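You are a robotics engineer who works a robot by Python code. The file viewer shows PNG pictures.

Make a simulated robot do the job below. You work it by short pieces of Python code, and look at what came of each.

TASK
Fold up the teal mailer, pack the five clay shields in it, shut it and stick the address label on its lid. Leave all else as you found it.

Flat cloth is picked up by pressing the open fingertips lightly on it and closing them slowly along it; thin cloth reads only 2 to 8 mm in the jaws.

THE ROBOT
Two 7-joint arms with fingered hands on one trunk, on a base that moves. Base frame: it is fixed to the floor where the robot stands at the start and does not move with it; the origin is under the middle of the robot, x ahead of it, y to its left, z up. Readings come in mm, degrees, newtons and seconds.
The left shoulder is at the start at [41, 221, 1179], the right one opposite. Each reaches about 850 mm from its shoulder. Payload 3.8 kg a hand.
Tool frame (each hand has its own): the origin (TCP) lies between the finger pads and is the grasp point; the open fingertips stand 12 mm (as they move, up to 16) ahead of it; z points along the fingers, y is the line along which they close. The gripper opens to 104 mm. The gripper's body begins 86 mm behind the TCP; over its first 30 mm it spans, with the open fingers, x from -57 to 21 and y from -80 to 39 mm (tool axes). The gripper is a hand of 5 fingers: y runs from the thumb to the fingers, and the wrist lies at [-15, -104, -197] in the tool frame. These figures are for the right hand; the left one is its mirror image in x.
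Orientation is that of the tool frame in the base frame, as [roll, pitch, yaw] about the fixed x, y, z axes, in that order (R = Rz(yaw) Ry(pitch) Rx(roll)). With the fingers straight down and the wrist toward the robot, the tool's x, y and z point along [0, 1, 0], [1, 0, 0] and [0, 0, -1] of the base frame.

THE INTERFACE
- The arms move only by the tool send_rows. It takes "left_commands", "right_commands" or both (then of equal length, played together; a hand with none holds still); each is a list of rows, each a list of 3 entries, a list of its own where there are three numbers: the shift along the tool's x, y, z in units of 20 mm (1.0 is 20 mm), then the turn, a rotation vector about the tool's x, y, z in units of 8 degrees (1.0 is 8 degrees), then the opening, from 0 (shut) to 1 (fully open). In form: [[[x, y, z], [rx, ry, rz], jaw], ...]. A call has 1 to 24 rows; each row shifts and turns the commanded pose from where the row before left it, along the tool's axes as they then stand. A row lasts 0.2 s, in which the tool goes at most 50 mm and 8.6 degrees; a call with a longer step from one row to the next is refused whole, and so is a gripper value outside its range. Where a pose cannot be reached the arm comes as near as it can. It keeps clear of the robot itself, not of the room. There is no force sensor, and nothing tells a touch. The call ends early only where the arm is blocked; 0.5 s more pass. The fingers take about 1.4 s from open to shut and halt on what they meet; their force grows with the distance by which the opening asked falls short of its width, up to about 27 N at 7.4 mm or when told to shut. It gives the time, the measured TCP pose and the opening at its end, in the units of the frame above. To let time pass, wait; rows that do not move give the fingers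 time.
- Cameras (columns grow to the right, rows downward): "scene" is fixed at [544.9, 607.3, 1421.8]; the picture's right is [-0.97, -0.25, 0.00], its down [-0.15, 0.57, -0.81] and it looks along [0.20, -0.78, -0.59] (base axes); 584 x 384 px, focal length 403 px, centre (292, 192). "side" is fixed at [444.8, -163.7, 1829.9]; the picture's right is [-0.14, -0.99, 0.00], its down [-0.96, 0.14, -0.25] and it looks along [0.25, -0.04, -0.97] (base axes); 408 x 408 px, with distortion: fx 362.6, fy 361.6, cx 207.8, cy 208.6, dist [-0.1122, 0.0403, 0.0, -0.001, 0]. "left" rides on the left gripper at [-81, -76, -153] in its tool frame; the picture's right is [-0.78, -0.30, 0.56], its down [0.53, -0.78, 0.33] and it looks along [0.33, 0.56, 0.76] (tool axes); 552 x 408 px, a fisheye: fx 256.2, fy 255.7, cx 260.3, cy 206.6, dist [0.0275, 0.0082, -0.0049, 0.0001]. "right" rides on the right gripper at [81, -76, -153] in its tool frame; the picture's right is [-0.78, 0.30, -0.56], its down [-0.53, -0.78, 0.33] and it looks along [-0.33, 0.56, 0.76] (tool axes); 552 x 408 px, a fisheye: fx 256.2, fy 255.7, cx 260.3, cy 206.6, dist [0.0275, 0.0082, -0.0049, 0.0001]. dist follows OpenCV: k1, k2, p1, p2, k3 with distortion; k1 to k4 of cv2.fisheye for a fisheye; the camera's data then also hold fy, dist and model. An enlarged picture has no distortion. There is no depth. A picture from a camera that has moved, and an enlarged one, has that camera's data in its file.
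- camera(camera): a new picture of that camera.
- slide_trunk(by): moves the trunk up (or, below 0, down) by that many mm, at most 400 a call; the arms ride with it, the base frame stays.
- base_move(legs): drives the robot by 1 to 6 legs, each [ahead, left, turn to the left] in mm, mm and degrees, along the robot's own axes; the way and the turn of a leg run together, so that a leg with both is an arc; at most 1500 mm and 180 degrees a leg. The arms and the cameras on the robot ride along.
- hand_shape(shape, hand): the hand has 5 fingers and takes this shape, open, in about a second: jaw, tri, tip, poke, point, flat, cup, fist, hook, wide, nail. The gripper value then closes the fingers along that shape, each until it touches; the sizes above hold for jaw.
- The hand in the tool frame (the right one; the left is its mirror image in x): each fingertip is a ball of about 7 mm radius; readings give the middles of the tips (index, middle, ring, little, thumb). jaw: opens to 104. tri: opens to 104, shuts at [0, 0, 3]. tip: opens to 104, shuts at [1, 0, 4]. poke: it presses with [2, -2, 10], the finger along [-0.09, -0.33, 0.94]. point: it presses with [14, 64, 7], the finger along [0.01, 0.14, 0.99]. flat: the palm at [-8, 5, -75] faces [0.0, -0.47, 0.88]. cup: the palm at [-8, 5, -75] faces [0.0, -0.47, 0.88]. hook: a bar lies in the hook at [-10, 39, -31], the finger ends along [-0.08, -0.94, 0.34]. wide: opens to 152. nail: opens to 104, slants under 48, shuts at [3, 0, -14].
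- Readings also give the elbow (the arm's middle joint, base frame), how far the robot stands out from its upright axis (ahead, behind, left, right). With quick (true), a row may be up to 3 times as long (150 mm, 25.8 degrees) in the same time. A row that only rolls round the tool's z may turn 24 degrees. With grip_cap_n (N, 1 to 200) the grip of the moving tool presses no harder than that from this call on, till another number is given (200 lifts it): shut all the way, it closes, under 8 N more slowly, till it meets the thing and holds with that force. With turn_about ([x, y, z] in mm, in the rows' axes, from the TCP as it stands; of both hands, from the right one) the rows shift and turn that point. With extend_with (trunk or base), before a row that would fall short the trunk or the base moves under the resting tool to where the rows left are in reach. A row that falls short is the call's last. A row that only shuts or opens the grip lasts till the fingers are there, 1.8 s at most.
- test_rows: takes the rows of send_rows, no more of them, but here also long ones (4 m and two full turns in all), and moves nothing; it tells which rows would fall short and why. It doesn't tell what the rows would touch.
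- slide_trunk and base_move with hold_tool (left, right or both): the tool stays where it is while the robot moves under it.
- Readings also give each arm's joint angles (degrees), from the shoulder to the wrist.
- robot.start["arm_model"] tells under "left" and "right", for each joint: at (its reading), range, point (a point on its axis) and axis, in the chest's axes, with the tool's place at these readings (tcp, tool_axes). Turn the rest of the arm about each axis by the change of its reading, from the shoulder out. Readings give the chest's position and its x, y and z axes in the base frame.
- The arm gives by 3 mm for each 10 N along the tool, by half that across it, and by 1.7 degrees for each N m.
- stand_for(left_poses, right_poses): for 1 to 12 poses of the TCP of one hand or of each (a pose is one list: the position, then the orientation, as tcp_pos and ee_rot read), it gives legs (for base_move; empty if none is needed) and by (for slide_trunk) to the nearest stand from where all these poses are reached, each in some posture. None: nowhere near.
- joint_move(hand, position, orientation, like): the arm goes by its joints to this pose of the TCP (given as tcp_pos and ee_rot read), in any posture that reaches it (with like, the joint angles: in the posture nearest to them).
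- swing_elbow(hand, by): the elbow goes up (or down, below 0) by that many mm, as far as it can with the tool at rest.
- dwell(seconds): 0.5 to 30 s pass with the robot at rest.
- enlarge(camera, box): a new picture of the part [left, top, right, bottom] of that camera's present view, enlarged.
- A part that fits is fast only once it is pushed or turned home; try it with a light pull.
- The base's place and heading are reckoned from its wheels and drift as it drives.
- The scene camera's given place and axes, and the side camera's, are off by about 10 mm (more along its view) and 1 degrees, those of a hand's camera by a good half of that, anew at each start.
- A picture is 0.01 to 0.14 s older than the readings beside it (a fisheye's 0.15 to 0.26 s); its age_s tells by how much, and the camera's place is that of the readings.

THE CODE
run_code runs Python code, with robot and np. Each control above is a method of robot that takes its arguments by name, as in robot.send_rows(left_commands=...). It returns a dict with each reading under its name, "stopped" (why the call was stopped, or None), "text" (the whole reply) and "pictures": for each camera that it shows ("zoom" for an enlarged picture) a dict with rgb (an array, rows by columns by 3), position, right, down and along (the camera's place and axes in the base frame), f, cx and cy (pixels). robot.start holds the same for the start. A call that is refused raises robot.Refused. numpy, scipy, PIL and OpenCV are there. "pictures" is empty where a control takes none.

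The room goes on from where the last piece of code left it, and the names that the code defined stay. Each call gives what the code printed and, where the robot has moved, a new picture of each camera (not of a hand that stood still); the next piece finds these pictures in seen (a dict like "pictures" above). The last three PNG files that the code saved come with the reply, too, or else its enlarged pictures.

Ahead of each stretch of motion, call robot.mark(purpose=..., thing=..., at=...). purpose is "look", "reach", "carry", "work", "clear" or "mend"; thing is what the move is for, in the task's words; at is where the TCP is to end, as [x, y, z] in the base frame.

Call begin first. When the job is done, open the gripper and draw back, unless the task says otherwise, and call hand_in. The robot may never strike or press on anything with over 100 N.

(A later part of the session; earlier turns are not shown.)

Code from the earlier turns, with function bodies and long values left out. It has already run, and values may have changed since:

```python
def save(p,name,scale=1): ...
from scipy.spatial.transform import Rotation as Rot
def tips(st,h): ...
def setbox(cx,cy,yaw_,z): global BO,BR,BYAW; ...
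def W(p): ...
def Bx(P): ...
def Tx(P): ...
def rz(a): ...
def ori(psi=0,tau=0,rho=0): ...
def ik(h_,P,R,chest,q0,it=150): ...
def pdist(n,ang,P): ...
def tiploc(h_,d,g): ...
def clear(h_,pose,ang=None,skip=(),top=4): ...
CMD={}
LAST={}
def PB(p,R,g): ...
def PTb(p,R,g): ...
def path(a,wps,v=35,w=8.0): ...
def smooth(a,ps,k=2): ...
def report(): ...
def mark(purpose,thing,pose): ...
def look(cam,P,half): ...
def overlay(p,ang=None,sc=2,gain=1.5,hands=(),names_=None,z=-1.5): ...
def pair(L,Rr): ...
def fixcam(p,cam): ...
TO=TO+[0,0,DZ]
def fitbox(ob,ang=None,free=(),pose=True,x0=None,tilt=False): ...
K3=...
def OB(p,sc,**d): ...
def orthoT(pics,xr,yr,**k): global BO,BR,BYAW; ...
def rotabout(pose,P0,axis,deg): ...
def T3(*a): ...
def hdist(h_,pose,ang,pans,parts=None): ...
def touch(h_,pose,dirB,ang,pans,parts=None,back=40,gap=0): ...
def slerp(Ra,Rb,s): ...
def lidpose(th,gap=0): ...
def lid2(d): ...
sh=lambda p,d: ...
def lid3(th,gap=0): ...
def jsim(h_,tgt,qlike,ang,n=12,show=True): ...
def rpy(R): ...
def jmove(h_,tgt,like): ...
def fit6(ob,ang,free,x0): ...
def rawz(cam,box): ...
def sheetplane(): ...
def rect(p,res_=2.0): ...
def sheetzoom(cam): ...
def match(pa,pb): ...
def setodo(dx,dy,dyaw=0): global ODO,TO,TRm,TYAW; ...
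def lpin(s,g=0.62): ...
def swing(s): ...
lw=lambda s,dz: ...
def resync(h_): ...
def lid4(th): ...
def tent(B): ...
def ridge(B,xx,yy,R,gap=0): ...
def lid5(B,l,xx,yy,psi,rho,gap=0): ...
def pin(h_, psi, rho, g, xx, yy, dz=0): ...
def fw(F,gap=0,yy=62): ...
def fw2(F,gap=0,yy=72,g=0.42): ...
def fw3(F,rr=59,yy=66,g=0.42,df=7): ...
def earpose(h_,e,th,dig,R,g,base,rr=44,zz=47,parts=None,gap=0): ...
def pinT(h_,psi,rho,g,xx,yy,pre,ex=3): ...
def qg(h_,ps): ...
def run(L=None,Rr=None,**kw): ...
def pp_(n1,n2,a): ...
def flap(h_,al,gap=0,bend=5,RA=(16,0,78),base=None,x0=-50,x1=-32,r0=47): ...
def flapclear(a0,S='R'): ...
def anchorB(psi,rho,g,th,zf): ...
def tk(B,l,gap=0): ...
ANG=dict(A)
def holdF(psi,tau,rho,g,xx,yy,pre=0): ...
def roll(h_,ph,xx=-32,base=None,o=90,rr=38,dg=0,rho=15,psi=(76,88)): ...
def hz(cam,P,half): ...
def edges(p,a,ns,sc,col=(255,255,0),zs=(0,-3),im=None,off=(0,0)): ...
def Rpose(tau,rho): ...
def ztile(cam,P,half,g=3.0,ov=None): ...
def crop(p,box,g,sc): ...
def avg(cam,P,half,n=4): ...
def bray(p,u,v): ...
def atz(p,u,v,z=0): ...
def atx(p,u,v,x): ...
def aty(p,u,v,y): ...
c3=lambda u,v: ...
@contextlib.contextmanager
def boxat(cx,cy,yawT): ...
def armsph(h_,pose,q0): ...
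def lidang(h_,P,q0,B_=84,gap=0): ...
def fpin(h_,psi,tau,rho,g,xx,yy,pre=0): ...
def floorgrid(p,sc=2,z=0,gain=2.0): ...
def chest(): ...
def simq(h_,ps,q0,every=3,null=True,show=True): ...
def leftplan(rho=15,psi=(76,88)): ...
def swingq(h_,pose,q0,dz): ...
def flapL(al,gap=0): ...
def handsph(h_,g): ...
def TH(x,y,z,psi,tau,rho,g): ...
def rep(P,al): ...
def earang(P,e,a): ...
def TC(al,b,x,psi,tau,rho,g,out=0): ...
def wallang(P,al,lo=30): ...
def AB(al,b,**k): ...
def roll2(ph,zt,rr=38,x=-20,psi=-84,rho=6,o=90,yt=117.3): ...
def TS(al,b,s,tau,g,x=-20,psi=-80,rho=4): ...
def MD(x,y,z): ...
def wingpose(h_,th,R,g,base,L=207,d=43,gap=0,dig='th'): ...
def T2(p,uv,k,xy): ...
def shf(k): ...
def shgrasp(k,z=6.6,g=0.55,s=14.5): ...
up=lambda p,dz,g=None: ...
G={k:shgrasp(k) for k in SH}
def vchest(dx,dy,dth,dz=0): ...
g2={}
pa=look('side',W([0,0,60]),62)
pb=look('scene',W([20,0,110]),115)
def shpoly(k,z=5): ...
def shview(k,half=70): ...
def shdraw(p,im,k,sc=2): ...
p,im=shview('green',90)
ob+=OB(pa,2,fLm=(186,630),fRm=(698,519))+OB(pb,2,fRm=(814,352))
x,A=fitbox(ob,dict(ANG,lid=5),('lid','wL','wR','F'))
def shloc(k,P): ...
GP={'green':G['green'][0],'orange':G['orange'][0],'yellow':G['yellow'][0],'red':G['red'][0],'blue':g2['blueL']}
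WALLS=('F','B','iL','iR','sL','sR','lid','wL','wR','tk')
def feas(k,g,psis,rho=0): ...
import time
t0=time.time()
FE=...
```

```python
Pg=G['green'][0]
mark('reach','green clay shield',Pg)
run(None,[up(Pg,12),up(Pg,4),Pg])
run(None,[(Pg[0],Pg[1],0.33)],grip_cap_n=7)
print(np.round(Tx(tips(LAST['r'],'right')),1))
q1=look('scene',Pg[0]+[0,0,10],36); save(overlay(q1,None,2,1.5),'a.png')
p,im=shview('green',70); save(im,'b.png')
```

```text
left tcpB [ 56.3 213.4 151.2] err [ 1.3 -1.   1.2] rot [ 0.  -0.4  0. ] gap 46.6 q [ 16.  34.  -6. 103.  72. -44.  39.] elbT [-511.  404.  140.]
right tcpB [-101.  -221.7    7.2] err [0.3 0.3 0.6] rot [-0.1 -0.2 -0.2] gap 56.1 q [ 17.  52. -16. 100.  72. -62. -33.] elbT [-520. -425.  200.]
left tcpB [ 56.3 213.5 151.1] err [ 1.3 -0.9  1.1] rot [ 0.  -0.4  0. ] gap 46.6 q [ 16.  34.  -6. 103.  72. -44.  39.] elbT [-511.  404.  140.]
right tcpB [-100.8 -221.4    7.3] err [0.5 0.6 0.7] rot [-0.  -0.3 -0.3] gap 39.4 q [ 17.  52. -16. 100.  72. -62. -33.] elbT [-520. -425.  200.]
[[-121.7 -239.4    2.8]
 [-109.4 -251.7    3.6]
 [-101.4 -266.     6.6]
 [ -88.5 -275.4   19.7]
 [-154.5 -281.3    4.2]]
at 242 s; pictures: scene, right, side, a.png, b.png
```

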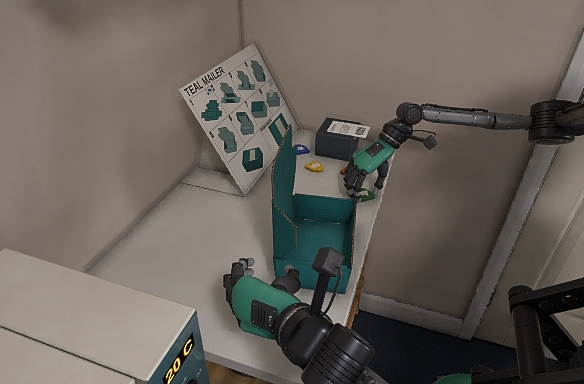

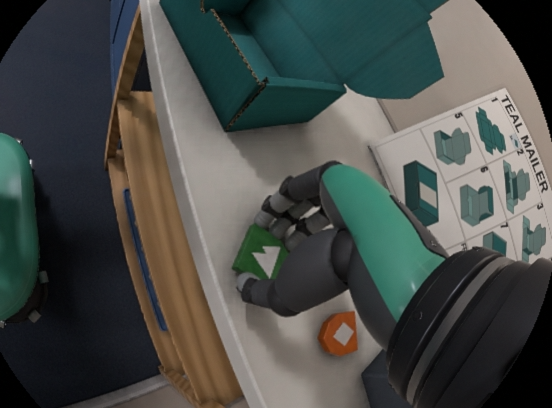

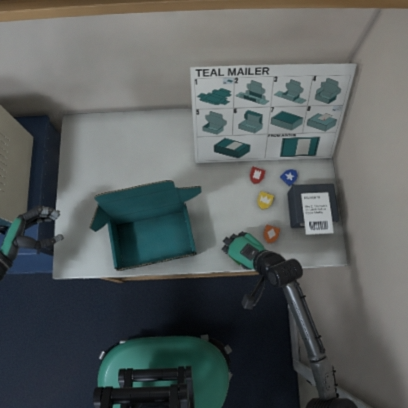

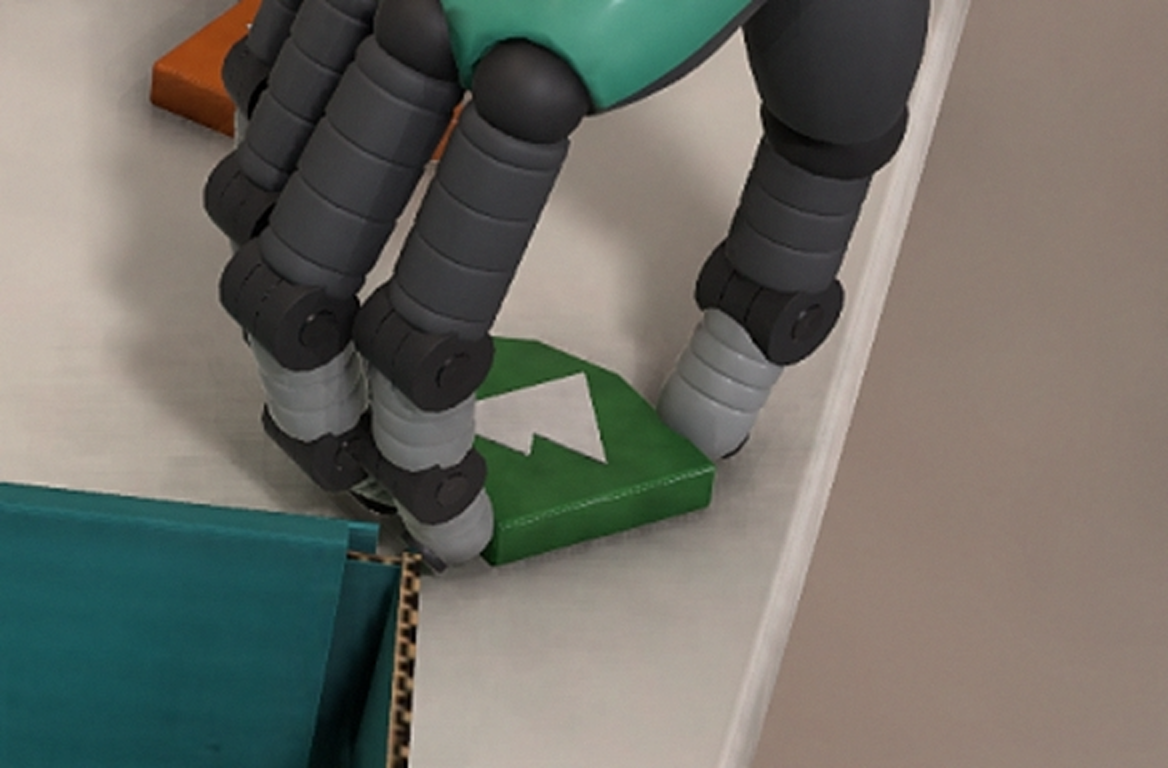

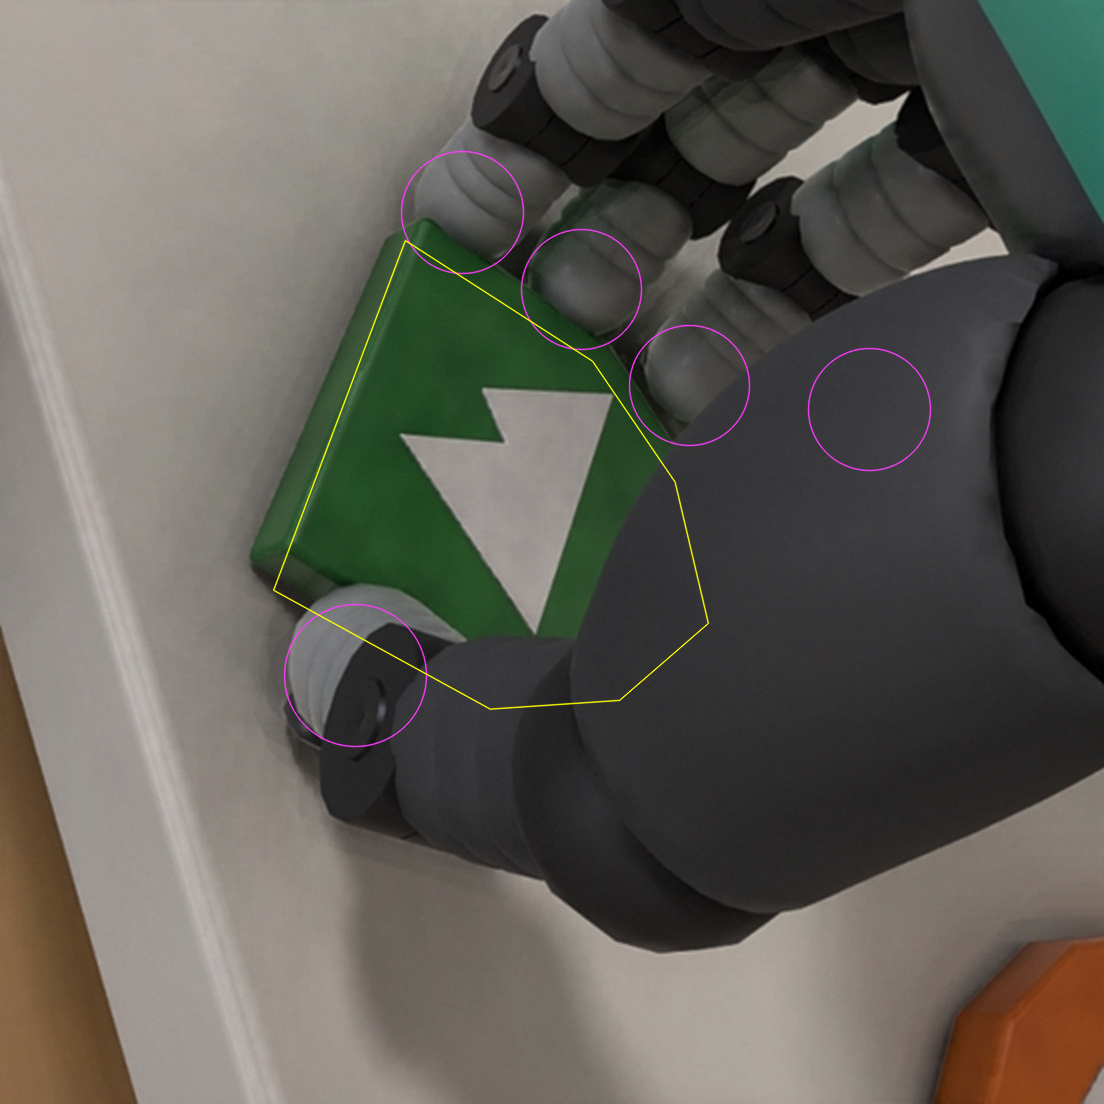

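```python
def carry(a,b,zc=104,v=36,slow=True):
    A_=Bx(a[0]); B_=Bx(b[0]); g=a[2]
    mid=lambda s,z:(W(np.r_[(A_+(B_-A_)*s)[:2],z]),a[1]@Rot.from_rotvec(Rot.from_matrix(a[1].T@b[1]).as_rotvec()*np.clip((s-0.02)/0.9,0,1)).as_matrix(),g)
    ps=path(a,[(mid(0.04,min(zc-30,A_[2]+55)),24),(mid(0.25,zc),v),(mid(0.85,zc),v),(mid(1,zc-28),26),(up(b,22,g),24)])
    return smooth(a,ps,1)+[up(b,10,g),up(b,3,g),up(b,0,g)]
def mins(h_,ps,ang,skip=('base','table')):
    o=[(clear(h_,p,ang,skip,1)[0],i) for i,p in enumerate(ps)]; return sorted(o)[:4]
Pg=CMD['right']; PLg=PB([-15,-48,10.2],ori(38,0,0),0.33)
mark('carry','green clay shield',PLg)
run(None,[up(Pg,5),up(Pg,13),up(Pg,24)])
Cg=carry(CMD['right'],PLg); print(len(Cg),mins('right',Cg,ANG)); print(clear('right',up(PLg,0,0.5),ANG,('base','table')))
print(np.round(Bx(PLg[0]+shloc('green',Pg)@PLg[1].T)))
q1=look('scene',CMD['right'][0],36); save(overlay(q1,None,2,1.5),'a.png')
```

```text
left tcpB [ 56.4 213.4 151.1] err [ 1.4 -1.   1.1] rot [ 0.  -0.4  0. ] gap 46.6 q [ 16.  34.  -6. 103.  72. -44.  39.] elbT [-511.  404.  140.]
right tcpB [-100.8 -221.4   32.1] err [0.5 0.6 1.5] rot [-0.1 -0.2 -0.3] gap 38.2 q [ 18.  54. -15. 102.  73. -64. -30.] elbT [-518. -431.  205.]
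15 [((14.9, 'F', 'th0'), 14), ((15.9, 'F', 'th0'), 13), ((18.7, 'F', 'th0'), 12), ((20.3, 'iR', 'lt1'), 11)]
[(13.2, 'F', 'th0'), (18.5, 'iR', 'th0'), (18.5, 'sR', 'th0'), (20.1, 'B', 'rg0')]
[[ -6. -26.   9.]
 [ 10. -47.   9.]
 [ 14. -63.   9.]
 [  9. -78.   9.]
 [ -7. -79.   9.]
 [-22. -72.   9.]
 [-39. -51.   9.]]
at 243 s; pictures: scene, right, side, a.png
```

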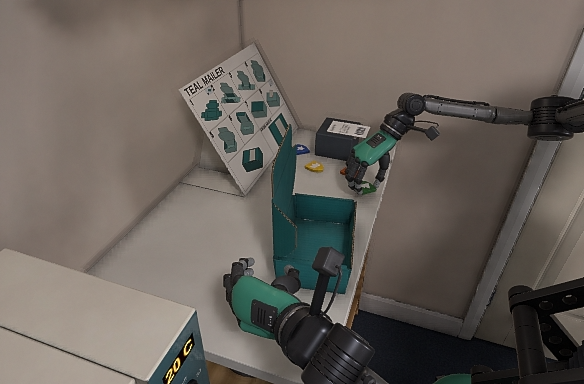

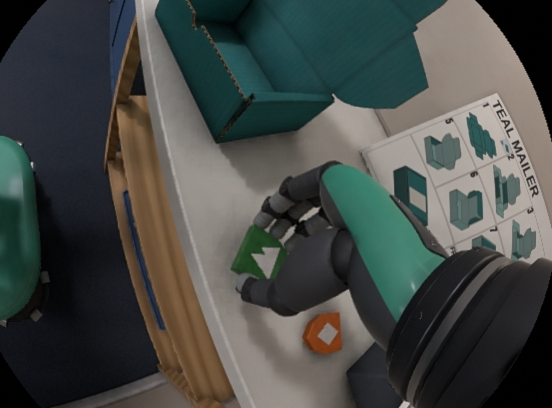

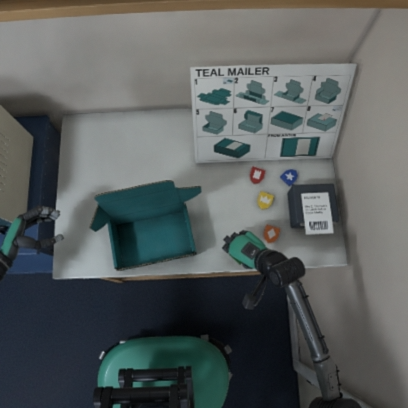

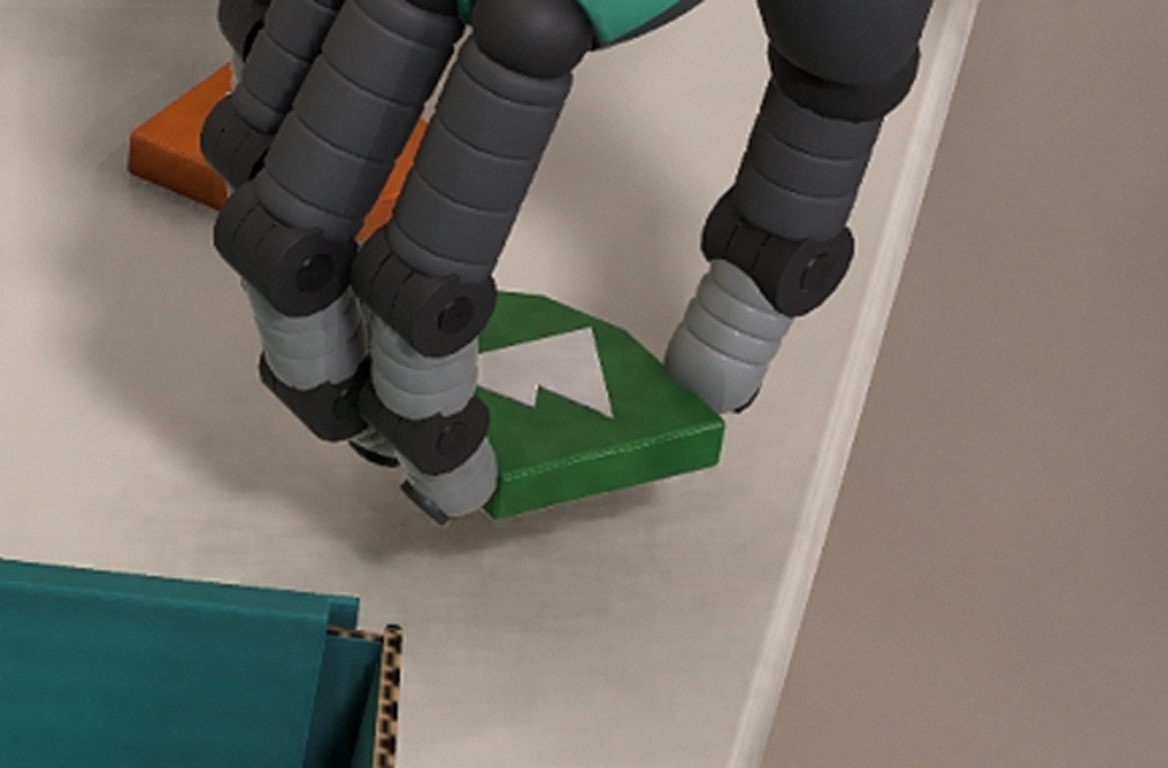

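```python
PLg=PB([-13,-53,10.2],ori(38,0,0),0.33); Cg=carry(CMD['right'],PLg); print(mins('right',Cg,ANG))
mark('carry','green clay shield',PLg); r=run(None,Cg)
print(np.round(Bx(tips(r,'right')),1))
q1=look('scene',CMD['right'][0]+[0,0,20],50); save(overlay(q1,None,2,1.9),'a.png')
p=hz('right',CMD['right'][0],90); save(overlay(p,None,1.5,1.8,('right',)),'b.png')
```

```text
[((13.7, 'iR', 'lt0'), 12), ((13.7, 'iR', 'lt0'), 13), ((13.7, 'iR', 'lt0'), 14), ((15.3, 'iR', 'lt1'), 11)]
left tcpB [ 56.4 213.4 151.1] err [ 1.4 -1.   1.1] rot [ 0.  -0.4  0. ] gap 46.6 q [ 16.  34.  -6. 103.  72. -44.  39.] elbT [-511.  404.  140.]
right tcpB [-13.1 -52.2  11.3] err [-0.1  0.8  1.1] rot [-0.2 -0.3  0. ] gap 38.6 q [ 39.  30. -37.  91.  52. -65. -16.] elbT [-422. -330.  166.]
[[  5.5 -30.1   6.7]
 [ 16.1 -43.9   7.5]
 [ 20.8 -59.6   9.9]
 [ 32.6 -71.9  23.8]
 [-32.9 -67.1   7.9]]
at 246 s; pictures: scene, right, side, a.png, b.png
```

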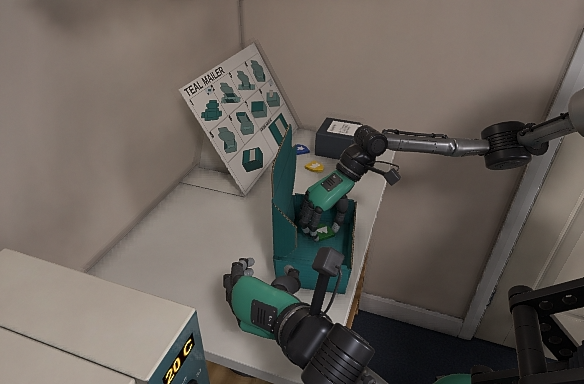

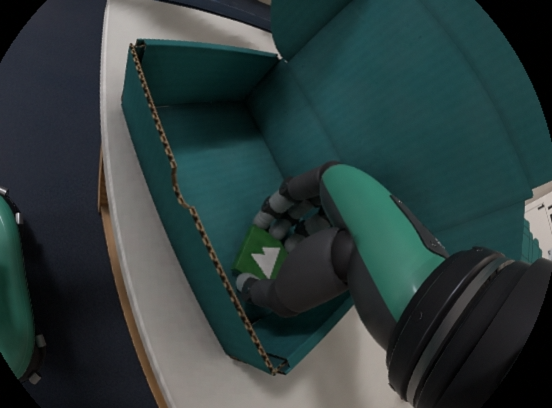

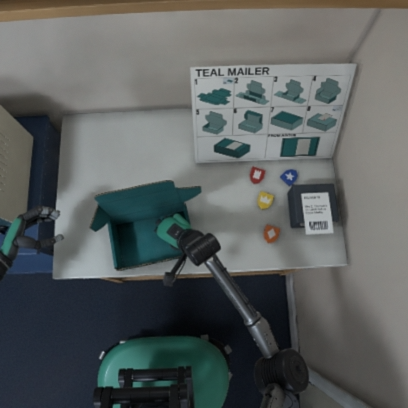

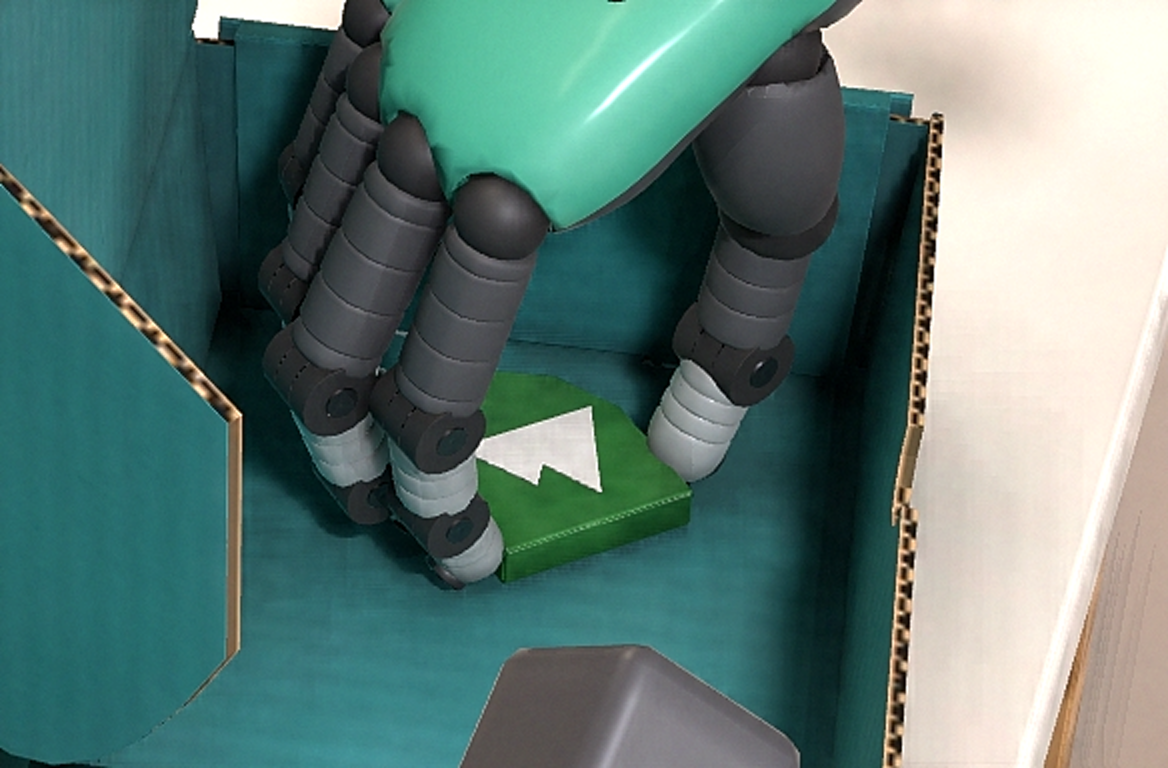

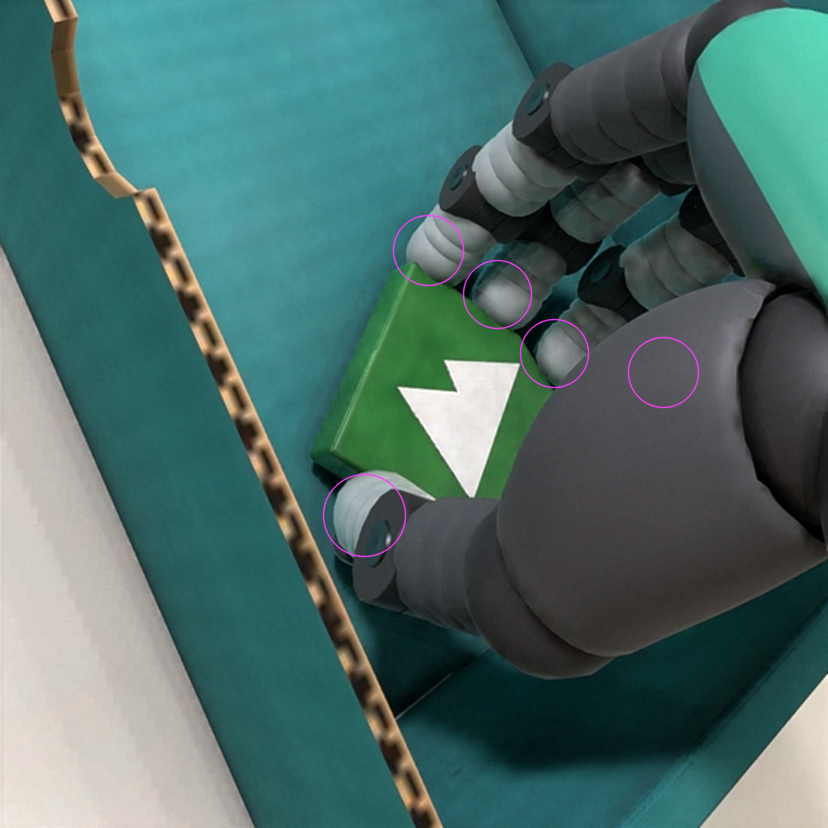

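```python
def fetch(a,b,zc=100,g=0.55,v=40):
    A_=Bx(a[0]); B_=Bx(b[0])
    mid=lambda s,z,gg:(W(np.r_[(A_+(B_-A_)*s)[:2],z]),a[1]@Rot.from_rotvec(Rot.from_matrix(a[1].T@b[1]).as_rotvec()*np.clip((s-0.02)/0.9,0,1)).as_matrix(),gg)
    ps=path(a,[(mid(0,zc-22,a[2]),28),(mid(0.15,zc,a[2]),v),(mid(0.7,zc,g),v),(mid(0.97,zc-35,g),32),(up(b,26,g),26)])
    return smooth(a,ps,1)+[up(b,12,g),up(b,4,g),up(b,0,g)]
rel=up(CMD['right'],1.0,0.51); Po=up(G['orange'][0],0.2)
Fo=fetch(rel,Po); print(len(Fo),mins('right',Fo,ANG)); o=simq('right',Fo,LAST['r']['right_joint angles'],6)
assert mins('right',Fo,ANG)[0][0][0]>7
mark('clear','green clay shield',Fo[3]); run(None,[rel,rel]+Fo[:3])
mark('reach','orange clay shield',Po); run(None,Fo[3:])
r=run(None,[up(Po,0,0.33)],grip_cap_n=7); print(np.round(Tx(tips(r,'right')),1))
q1=look('scene',CMD['right'][0]+[0,0,20],40); save(overlay(q1,None,2,1.5),'a.png')
p,im=shview('orange',80); save(im,'b.png',0.7)
pa=look('side',W([0,0,20]),50); save(overlay(pa,ANG,2,1.8,names_=['base','F','iL','iR']),'c.png')
```

```text
17 [((11.9, 'iR', 'th2'), 3), ((13.4, 'disp', 'th0'), 16), ((14.2, 'disp', 'th0'), 15), ((14.9, 'iR', 'th2'), 2)]
0 [-13. -53.  33.] [ 41.  32. -38.  93.  54. -67. -14.] dq 2 e 0 elb [-416. -337.  177.]
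6 [ -28. -172.  100.] [ 51.  49. -39.  90.  82. -71. -34.] dq 9 e 0 elb [-424. -409.  245.]
12 [ -48. -330.   49.] [ 56.  50. -40.  57.  97. -80. -77.] dq 4 e 0 elb [-416. -413.  263.]
16 [ -49. -334.    7.] [ 54.  47. -40.  50.  96. -78. -83.] dq 1 e 0 elb [-410. -400.  250.]
left tcpB [ 56.3 213.3 151.1] err [ 1.3 -1.1  1.1] rot [ 0.  -0.4  0. ] gap 46.6 q [ 16.  34.  -6. 103.  72. -44.  39.] elbT [-511.  404.  140.]
right tcpB [-14.  -58.7  74.4] err [-0.3 -0.4 -0.8] rot [-0.3 -0.2 -0.5] gap 51.7 q [ 43.  32. -35.  96.  54. -73. -12.] elbT [-411. -340.  185.]
left tcpB [ 56.5 213.3 151.1] err [ 1.5 -1.2  1.1] rot [ 0.  -0.4  0. ] gap 46.6 q [ 16.  34.  -6. 103.  72. -44.  39.] elbT [-511.  404.  140.]
right tcpB [ -47.6 -333.7    7.8] err [1.2 0.  1. ] rot [ 0.2 -0.3 -0.1] gap 56.4 q [ 50.  41. -23.  50.  82. -84. -83.] elbT [-412. -386.  231.]
left tcpB [ 56.4 213.4 151.1] err [ 1.4 -1.   1.1] rot [ 0.  -0.4  0. ] gap 46.6 q [ 16.  34.  -6. 103.  72. -44.  39.] elbT [-511.  404.  140.]
right tcpB [ -47.5 -333.5    7.6] err [1.4 0.2 0.8] rot [ 0.2 -0.3 -0.1] gap 40.2 q [ 50.  41. -23.  50.  82. -84. -83.] elbT [-407. -382.  227.]
[[ -62.  -338.     3.7]
 [ -46.5 -342.8    3.7]
 [ -33.2 -354.5    7.7]
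 [ -17.3 -357.4   20.5]
 [ -75.4 -388.9    5.2]]
at 252 s; pictures: scene, right, side, a.png, b.png, c.png
```

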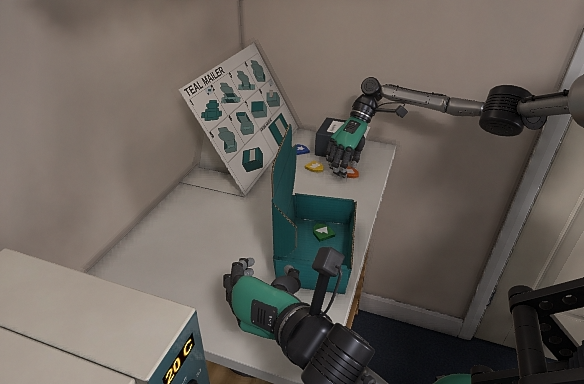

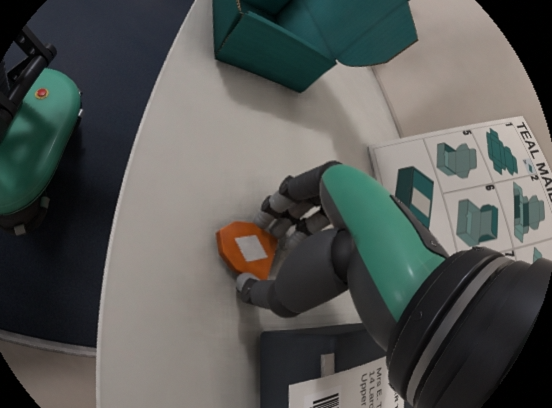

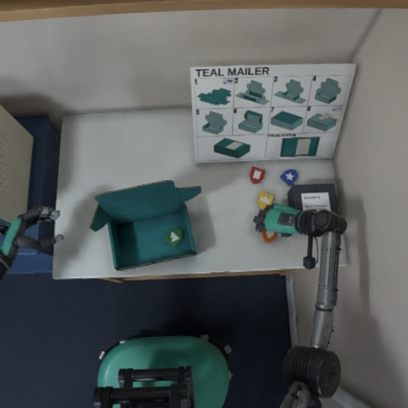

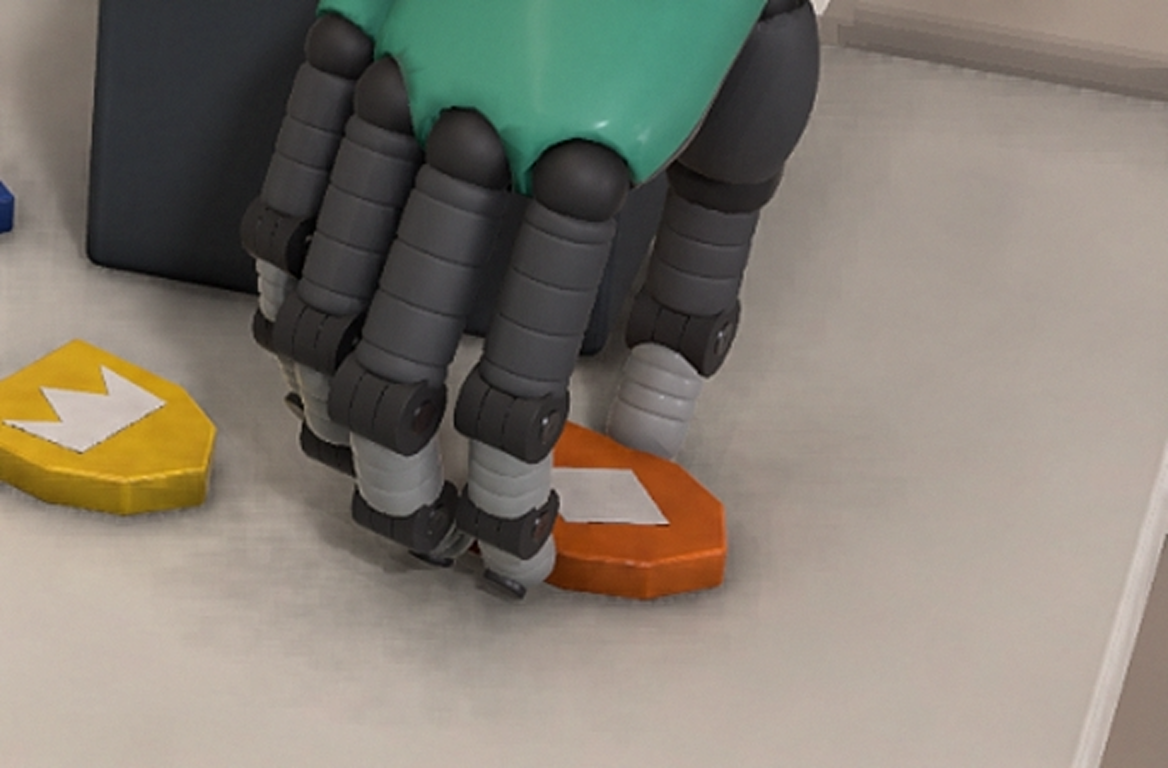

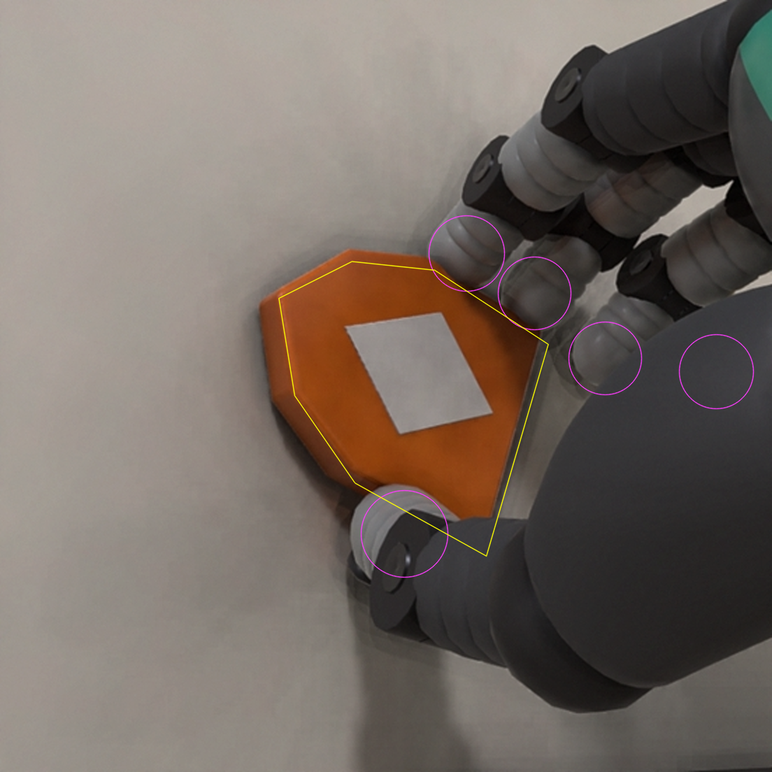

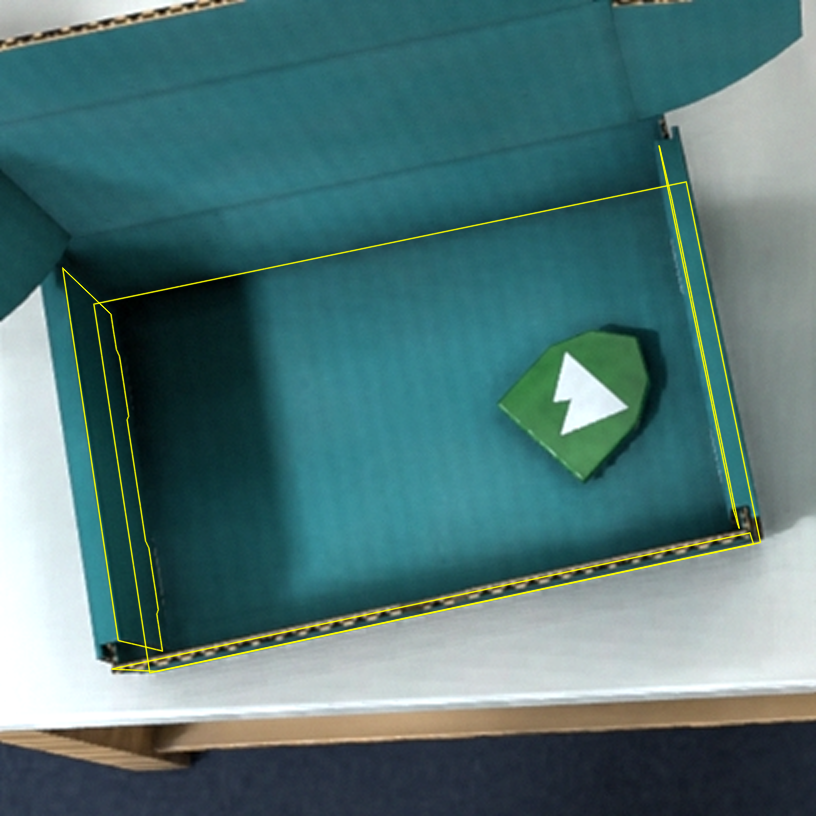

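```python
cg=atz(pa,577/2,402/2,8); print(cg)
best=[]
for psi in (35,40,45,50):
    R=ori(psi,0,0); P=PB(np.r_[cg[:2]-5.5*R[:2,0]+[-1,3],18.3],R,0.5); c=clear('right',P,ANG,('base','table'),2); print(psi,np.round(Bx(P[0])),c); best.append((c[0][0],psi,P))
PLo=max(best,key=lambda b:b[0])[2]; PLo=up(PLo,0,0.33)
a=CMD['right']; Co=[up(a,5),up(a,14)]+carry(up(a,14),PLo); print(mins('right',Co,ANG)); assert mins('right',Co,ANG)[0][0][0]>7
mark('carry','orange clay shield',PLo); r=run(None,Co[:4]); assert r['right_finger_gap']>36.5
r=run(None,Co[4:]); print(np.round(Bx(tips(r,'right')),1))
q1=look('scene',CMD['right'][0]+[0,0,10],44); save(overlay(q1,None,2,1.9),'a.png')
p=hz('right',CMD['right'][0],90); save(overlay(p,None,1.5,1.8,('right',)),'b.png')
```

```text
[ -6.1 -55.2   8. ]
35 [ -4. -57.  18.] [(9.7, 'iR', 'lt0'), (9.7, 'sR', 'lt0')]
40 [ -4. -56.  18.] [(9.7, 'B', 'rg0'), (11.2, 'iR', 'th1')]
45 [ -3. -56.  18.] [(8.8, 'B', 'lt1'), (9.5, 'iR', 'th1')]
50 [ -3. -56.  18.] [(7.6, 'B', 'lt1'), (7.9, 'iR', 'th1')]
[((7.5, 'iR', 'lt0'), 17), ((7.5, 'iR', 'lt0'), 18), ((8.5, 'iR', 'lt1'), 16), ((10.4, 'iR', 'lt1'), 15)]
left tcpB [ 56.3 213.5 151.1] err [ 1.3 -0.9  1.1] rot [ 0.  -0.4  0. ] gap 46.6 q [ 16.  34.  -6. 103.  72. -44.  39.] elbT [-511.  404.  140.]
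right tcpB [ -48.2 -325.7   56.9] err [-0.5  0.6  0.6] rot [ 0.  -0.4 -0.2] gap 38.7 q [ 49.  44. -22.  59.  83. -87. -75.] elbT [-416. -394.  237.]
left tcpB [ 56.3 213.4 151.2] err [ 1.3 -1.   1.2] rot [ 0.1 -0.4 -0.1] gap 46.6 q [ 16.  34.  -6. 103.  72. -44.  39.] elbT [-511.  404.  140.]
right tcpB [ -3.8 -57.8  19.8] err [ 0.2 -1.1  1.5] rot [-0.2 -0.1 -0.2] gap 37.9 q [ 40.  30. -37.  91.  50. -66. -12.] elbT [-418. -326.  170.]
[[ 15.3 -38.1  16.4]
 [ 25.4 -50.1  15.7]
 [ 29.6 -67.7  19.5]
 [ 41.5 -78.6  32.6]
 [-25.2 -72.6  16.5]]
at 256 s; pictures: scene, right, side, a.png, b.png
```

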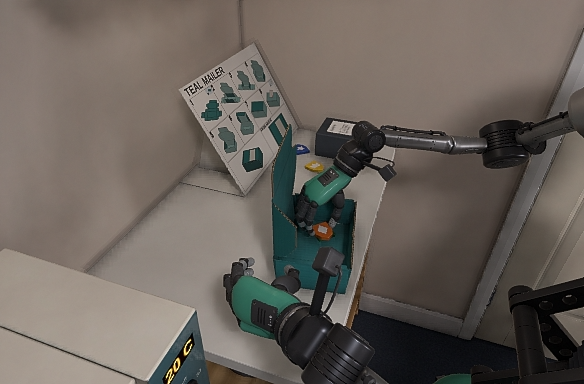

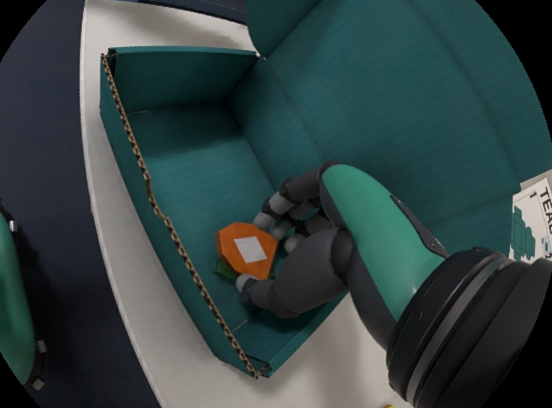

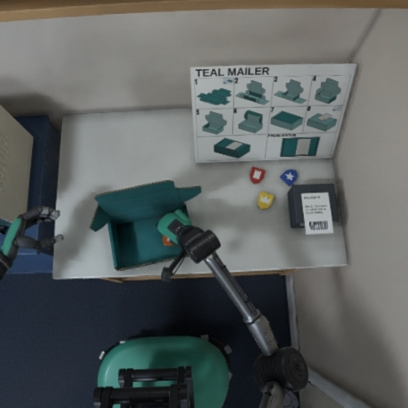

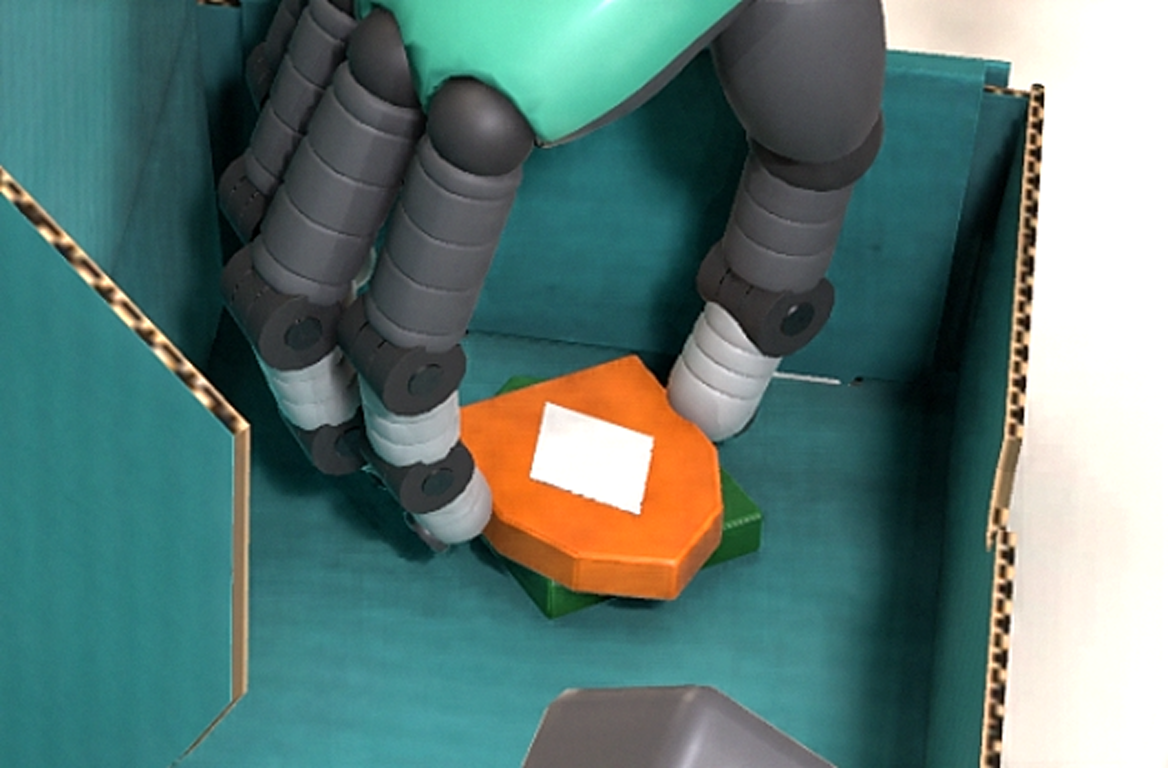

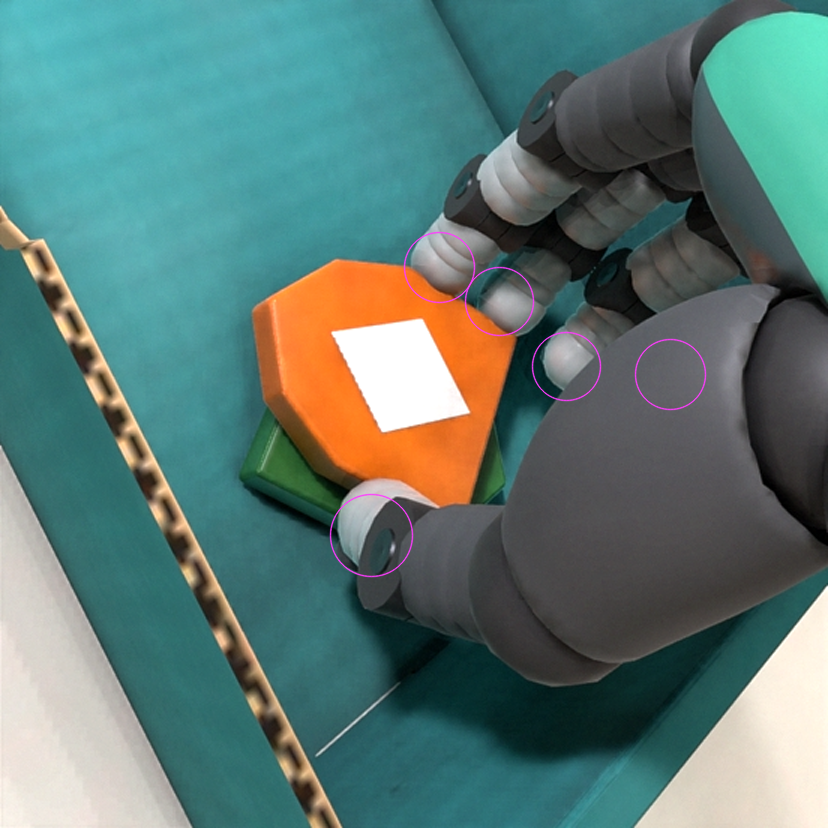

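```python
def shgrasp2(k,rho,z=3.0,g=0.55,s=15.0):
    m,u=shf(k); psi=(np.degrees(np.arctan2(u[1],u[0]))+90)%180; R=ori(psi,-0.06*abs(rho),rho)
    ti,tm,tt=[R@tiploc('right',d,0.38) for d in('ix','md','th')]
    c=((ti+tm)/2+tt)/2; c[:2]+=(((ti+tm)/2-c)@np.r_[u,0])*u; p=np.r_[m+u*s,0]-c; p[2]=z-ti[2]
    return PTb(p,R,g)
print(np.round(Tx(shgrasp2('orange',0,s=14.5)[0]),1),np.round(Tx(G['orange'][0][0]),1))
GR={'yellow':shgrasp2('yellow',0),'red':shgrasp2('red',-10),'blue':g2['blueL']}
for k in GR: print(k,np.round(Tx(GR[k][0]),1),clear('right',GR[k],None,('table',),2),clear('right',up(GR[k],40),None,('table',),2))
PS={**GR,'boxL':PB([-5,52,12],ori(5,0,0),.5),'boxup':PB([-10,20,104],ori(15,0,0),.5),'wing0':wingpose('right',0,ori(-3,0,66),0.45,ANG)[0],'wing1':wingpose('right',112,ori(-3,0,66),0.45,ANG)[0]}
for st in [(90,0,0,0),(110,0,0,0),(100,-20,0,0),(90,-20,5,0),(110,-20,4,0)]:
    ch=vchest(*st); print(st)
    for k,P in PS.items():
        q,e1,e2,pts=ik('right',P[0],P[1],ch,[40,30,-20,80,40,-60,-30]); print('   ',k,np.round(q),round(e1),np.round(Tx(pts[3])))
L_=lambda P:[*map(float,P[0]),*map(float,Rot.from_matrix(P[1]).as_euler('xyz',degrees=True))]
print(robot.stand_for(right_poses=[L_(P) for P in PS.values()])['text'])
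```

```text
[ -67.7 -365.7    6.5] [ -67.6 -366.2    6.6]
yellow [  32.5 -356.2    6.5] [(19.2, 'disp', 'th0'), (40.0, 'label', 'th0')] [(23.4, 'disp', 'th1'), (44.5, 'label', 'th1')]
red [ 111.3 -338.6    7.7] [(2.8, 'sheet', 'lt2'), (49.8, 'disp', 'th0')] [(22.3, 'sheet', 'lt2'), (57.6, 'disp', 'th1')]
blue [ 101.9 -436.7    6.6] [(12.8, 'disp', 'th0'), (15.6, 'sheet', 'ix2')] [(16.8, 'disp', 'th1'), (34.7, 'sheet', 'ix2')]
(90, 0, 0, 0)
    yellow [ 53.  45. -36.  51.  92. -77. -79.] 0 [-316. -393.  243.]
    red [ 66.  29. -30.  26.  77. -72. -94.] 0 [-252. -328.  266.]
    blue [ 45.  25.  -9.  59.  -1. -71.  47.] 0 [-303. -321.  187.]
    boxL [ 37.  26. -59. 113.  13. -80.  49.] 0 [-338. -304.  148.]
    boxup [ 67.  42. -74. 122.  41. -74.  53.] 0 [-285. -377.  267.]
    wing0 [ 35.  27.  -7.  75.  90. -65.   9.] 0 [-341. -330.  160.]
    wing1 [ 21.  30.  -7.  96.  87. -59.  19.] 0 [-398. -343.  137.]
(110, 0, 0, 0)
    yellow [ 48.  49. -35.  59.  93. -76. -76.] 0 [-320. -410.  238.]
    red [ 58.  36. -33.  42.  82. -72. -87.] 0 [-264. -359.  244.]
    blue [ 40.  26.  -7.  67.  -0. -74.  47.] 0 [-303. -327.  173.]
    boxL [ 32.  25. -57. 116.   9. -82.  48.] 0 [-338. -301.  135.]
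    boxup [ 67.  44. -75. 126.  40. -76.  56.] 0 [-269. -382.  269.]
    wing0 [ 31.  29.  -6.  81.  90. -65.  11.] 0 [-340. -337.  152.]
    wing1 [ 17.  31.  -5. 101.  87. -58.  20.] 0 [-397. -349.  134.]
(100, -20, 0, 0)
    yellow [ 49.  47. -36.  59.  92. -75. -74.] 0 [-321. -422.  237.]
    red [ 60.  33. -34.  41.  81. -71. -86.] 0 [-266. -368.  245.]
    blue [ 42.  25.  -9.  65.  -2. -74.  48.] 0 [-304. -338.  175.]
    boxL [ 37.  23. -61. 112.  11. -82.  51.] 0 [-326. -309.  143.]
    boxup [ 69.  39. -77. 123.  40. -76.  57.] 0 [-263. -384.  270.]
    wing0 [ 33.  27.  -8.  80.  88. -63.  12.] 0 [-340. -349.  153.]
    wing1 [ 20.  30.  -9.  99.  85. -57.  22.] 0 [-395. -362.  134.]
(90, -20, 5, 0)
    yellow [ 43.  52. -29.  62.  93. -74. -74.] 0 [-322. -425.  236.]
    red [ 55.  40. -30.  45.  82. -71. -84.] 0 [-267. -374.  240.]
    blue [ 38.  26.  -1.  68.  -3. -75.  46.] 0 [-302. -331.  167.]
    boxL [ 33.  25. -54. 114.   9. -83.  50.] 0 [-328. -307.  137.]
    boxup [ 67.  45. -74. 125.  39. -76.  58.] 0 [-258. -385.  271.]
    wing0 [ 28.  29.  -2.  82.  89. -63.  13.] 0 [-340. -348.  150.]
    wing1 [ 15.  31.  -2. 101.  85. -57.  22.] 0 [-395. -361.  132.]
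(110, -20, 4, 0)
    yellow [ 39.  54. -28.  67.  94. -73. -72.] 0 [-323. -436.  234.]
    red [ 51.  43. -31.  54.  84. -70. -81.] 0 [-271. -392.  233.]
    blue [ 34.  27.  -1.  74.  -2. -77.  47.] 0 [-302. -337.  158.]
    boxL [ 28.  23. -53. 117.   5. -85.  48.] 0 [-330. -302.  125.]
    boxup [ 67.  45. -76. 128.  38. -78.  60.] 0 [-244. -389.  272.]
    wing0 [ 25.  30.  -2.  87.  89. -63.  14.] 0 [-339. -355.  145.]
    wing1 [ 12.  32.  -2. 105.  85. -56.  23.] 0 [-393. -366.  131.]
legs: [[150.0, -75.0, 0.0]]
by: -100.0
at 256 s; pictures: scene, side
```

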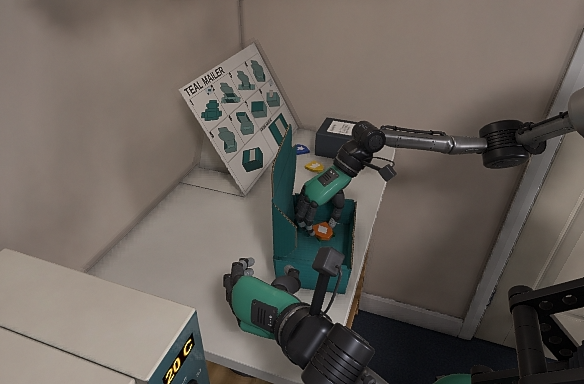

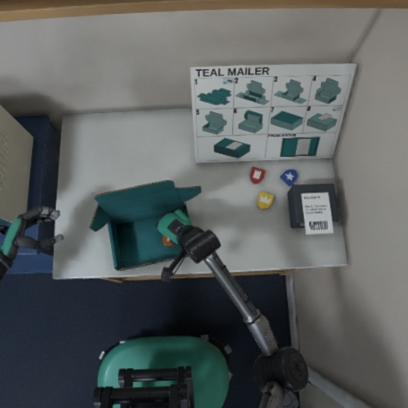

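```python
rel=up(CMD['right'],0.3,0.5); Py=GR['yellow']
hv=(Py[0]-rz(-5.6)@[120,0,0]+[0,14,82],Py[1],0.55)
A_=Bx(rel[0]); B_=Bx(hv[0]); mid=lambda s,z,gg:(W(np.r_[(A_+(B_-A_)*s)[:2],z]),rel[1]@Rot.from_rotvec(Rot.from_matrix(rel[1].T@hv[1]).as_rotvec()*s).as_matrix(),gg)
Fy=smooth(rel,path(rel,[(sh(mid(0,84,0.5),[-4,4,0]),26),(mid(0.15,104,0.5),36),(mid(0.6,102,0.55),40),(hv,38)]),1); print(mins('right',Fy,ANG)); assert mins('right',Fy,ANG)[0][0][0]>7
mark('clear','orange clay shield',Fy[3]); run(None,[rel,rel]+Fy[:3])
mark('reach','yellow clay shield',Py); run(None,Fy[3:])
r=robot.base_move(legs=[[120,0,0]],hold_tool='left'); LAST['r']=r; print(r['stopped'],r['robot x, y, heading']); resync('right'); report(); print(Tx(CMD['right'][0]))
q1=look('scene',Py[0]+[0,0,45],50); im=overlay(q1,None,2,1.5,('right',)); [shdraw(q1,im,k) for k in('yellow','red','blue')]; save(im,'a.png')
p,im=shview('yellow',110); [shdraw(p,im,k) for k in('red','blue')]; save(im,'b.png',0.8)
pa=look('side',W([0,0,20]),50); save(overlay(pa,ANG,2,1.8,names_=['base','F','iL','iR']),'c.png')
```

```text
[((12.6, 'lid', 'rg0'), 0), ((14.6, 'lid', 'rg0'), 1), ((16.9, 'lid', 'rg0'), 2), ((17.4, 'iR', 'th2'), 3)]
left tcpB [ 56.4 213.4 151. ] err [ 1.4 -1.   1. ] rot [ 0.1 -0.2  0.1] gap 46.6 q [ 16.  34.  -6. 103.  72. -44.  39.] elbT [-511.  404.  140.]
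right tcpB [ -8.7 -57.9  80.9] err [-0.4  0.3 -0.1] rot [-0.1 -0.3 -0.1] gap 51.6 q [ 44.  31. -35.  97.  53. -73.  -9.] elbT [-406. -333.  187.]
left tcpB [ 56.4 213.2 151.1] err [ 1.4 -1.2  1.1] rot [ 0.1 -0.2  0.1] gap 46.6 q [ 16.  34.  -6. 103.  72. -44.  39.] elbT [-511.  404.  140.]
right tcpB [ -67.4 -305.9   88.5] err [-1.7  0.2  0. ] rot [-0.1 -0.3 -0.3] gap 56.6 q [ 43.  50. -19.  74.  86. -86. -64.] elbT [-445. -414.  234.]
None [219.1, 50.9, -5.4]
left tcpB [ 58.9 212.7 150.8] err [ 4.  -1.7  0.8] rot [ 0.1 -0.2  0.1] gap 46.6 q [-13.  38.   9. 127.  73. -40.  42.] elbT [-510.  428.  153.]
right tcpB [  52.7 -325.3   86.5] err [0. 0. 0.] rot [0. 0. 0.] gap 56.6 q [ 43.  50. -19.  74.  86. -86. -64.] elbT [-325. -414.  237.]
[  31.2 -341.3   86.5]
at 264 s; pictures: scene, right, side, a.png, b.png, c.png
```

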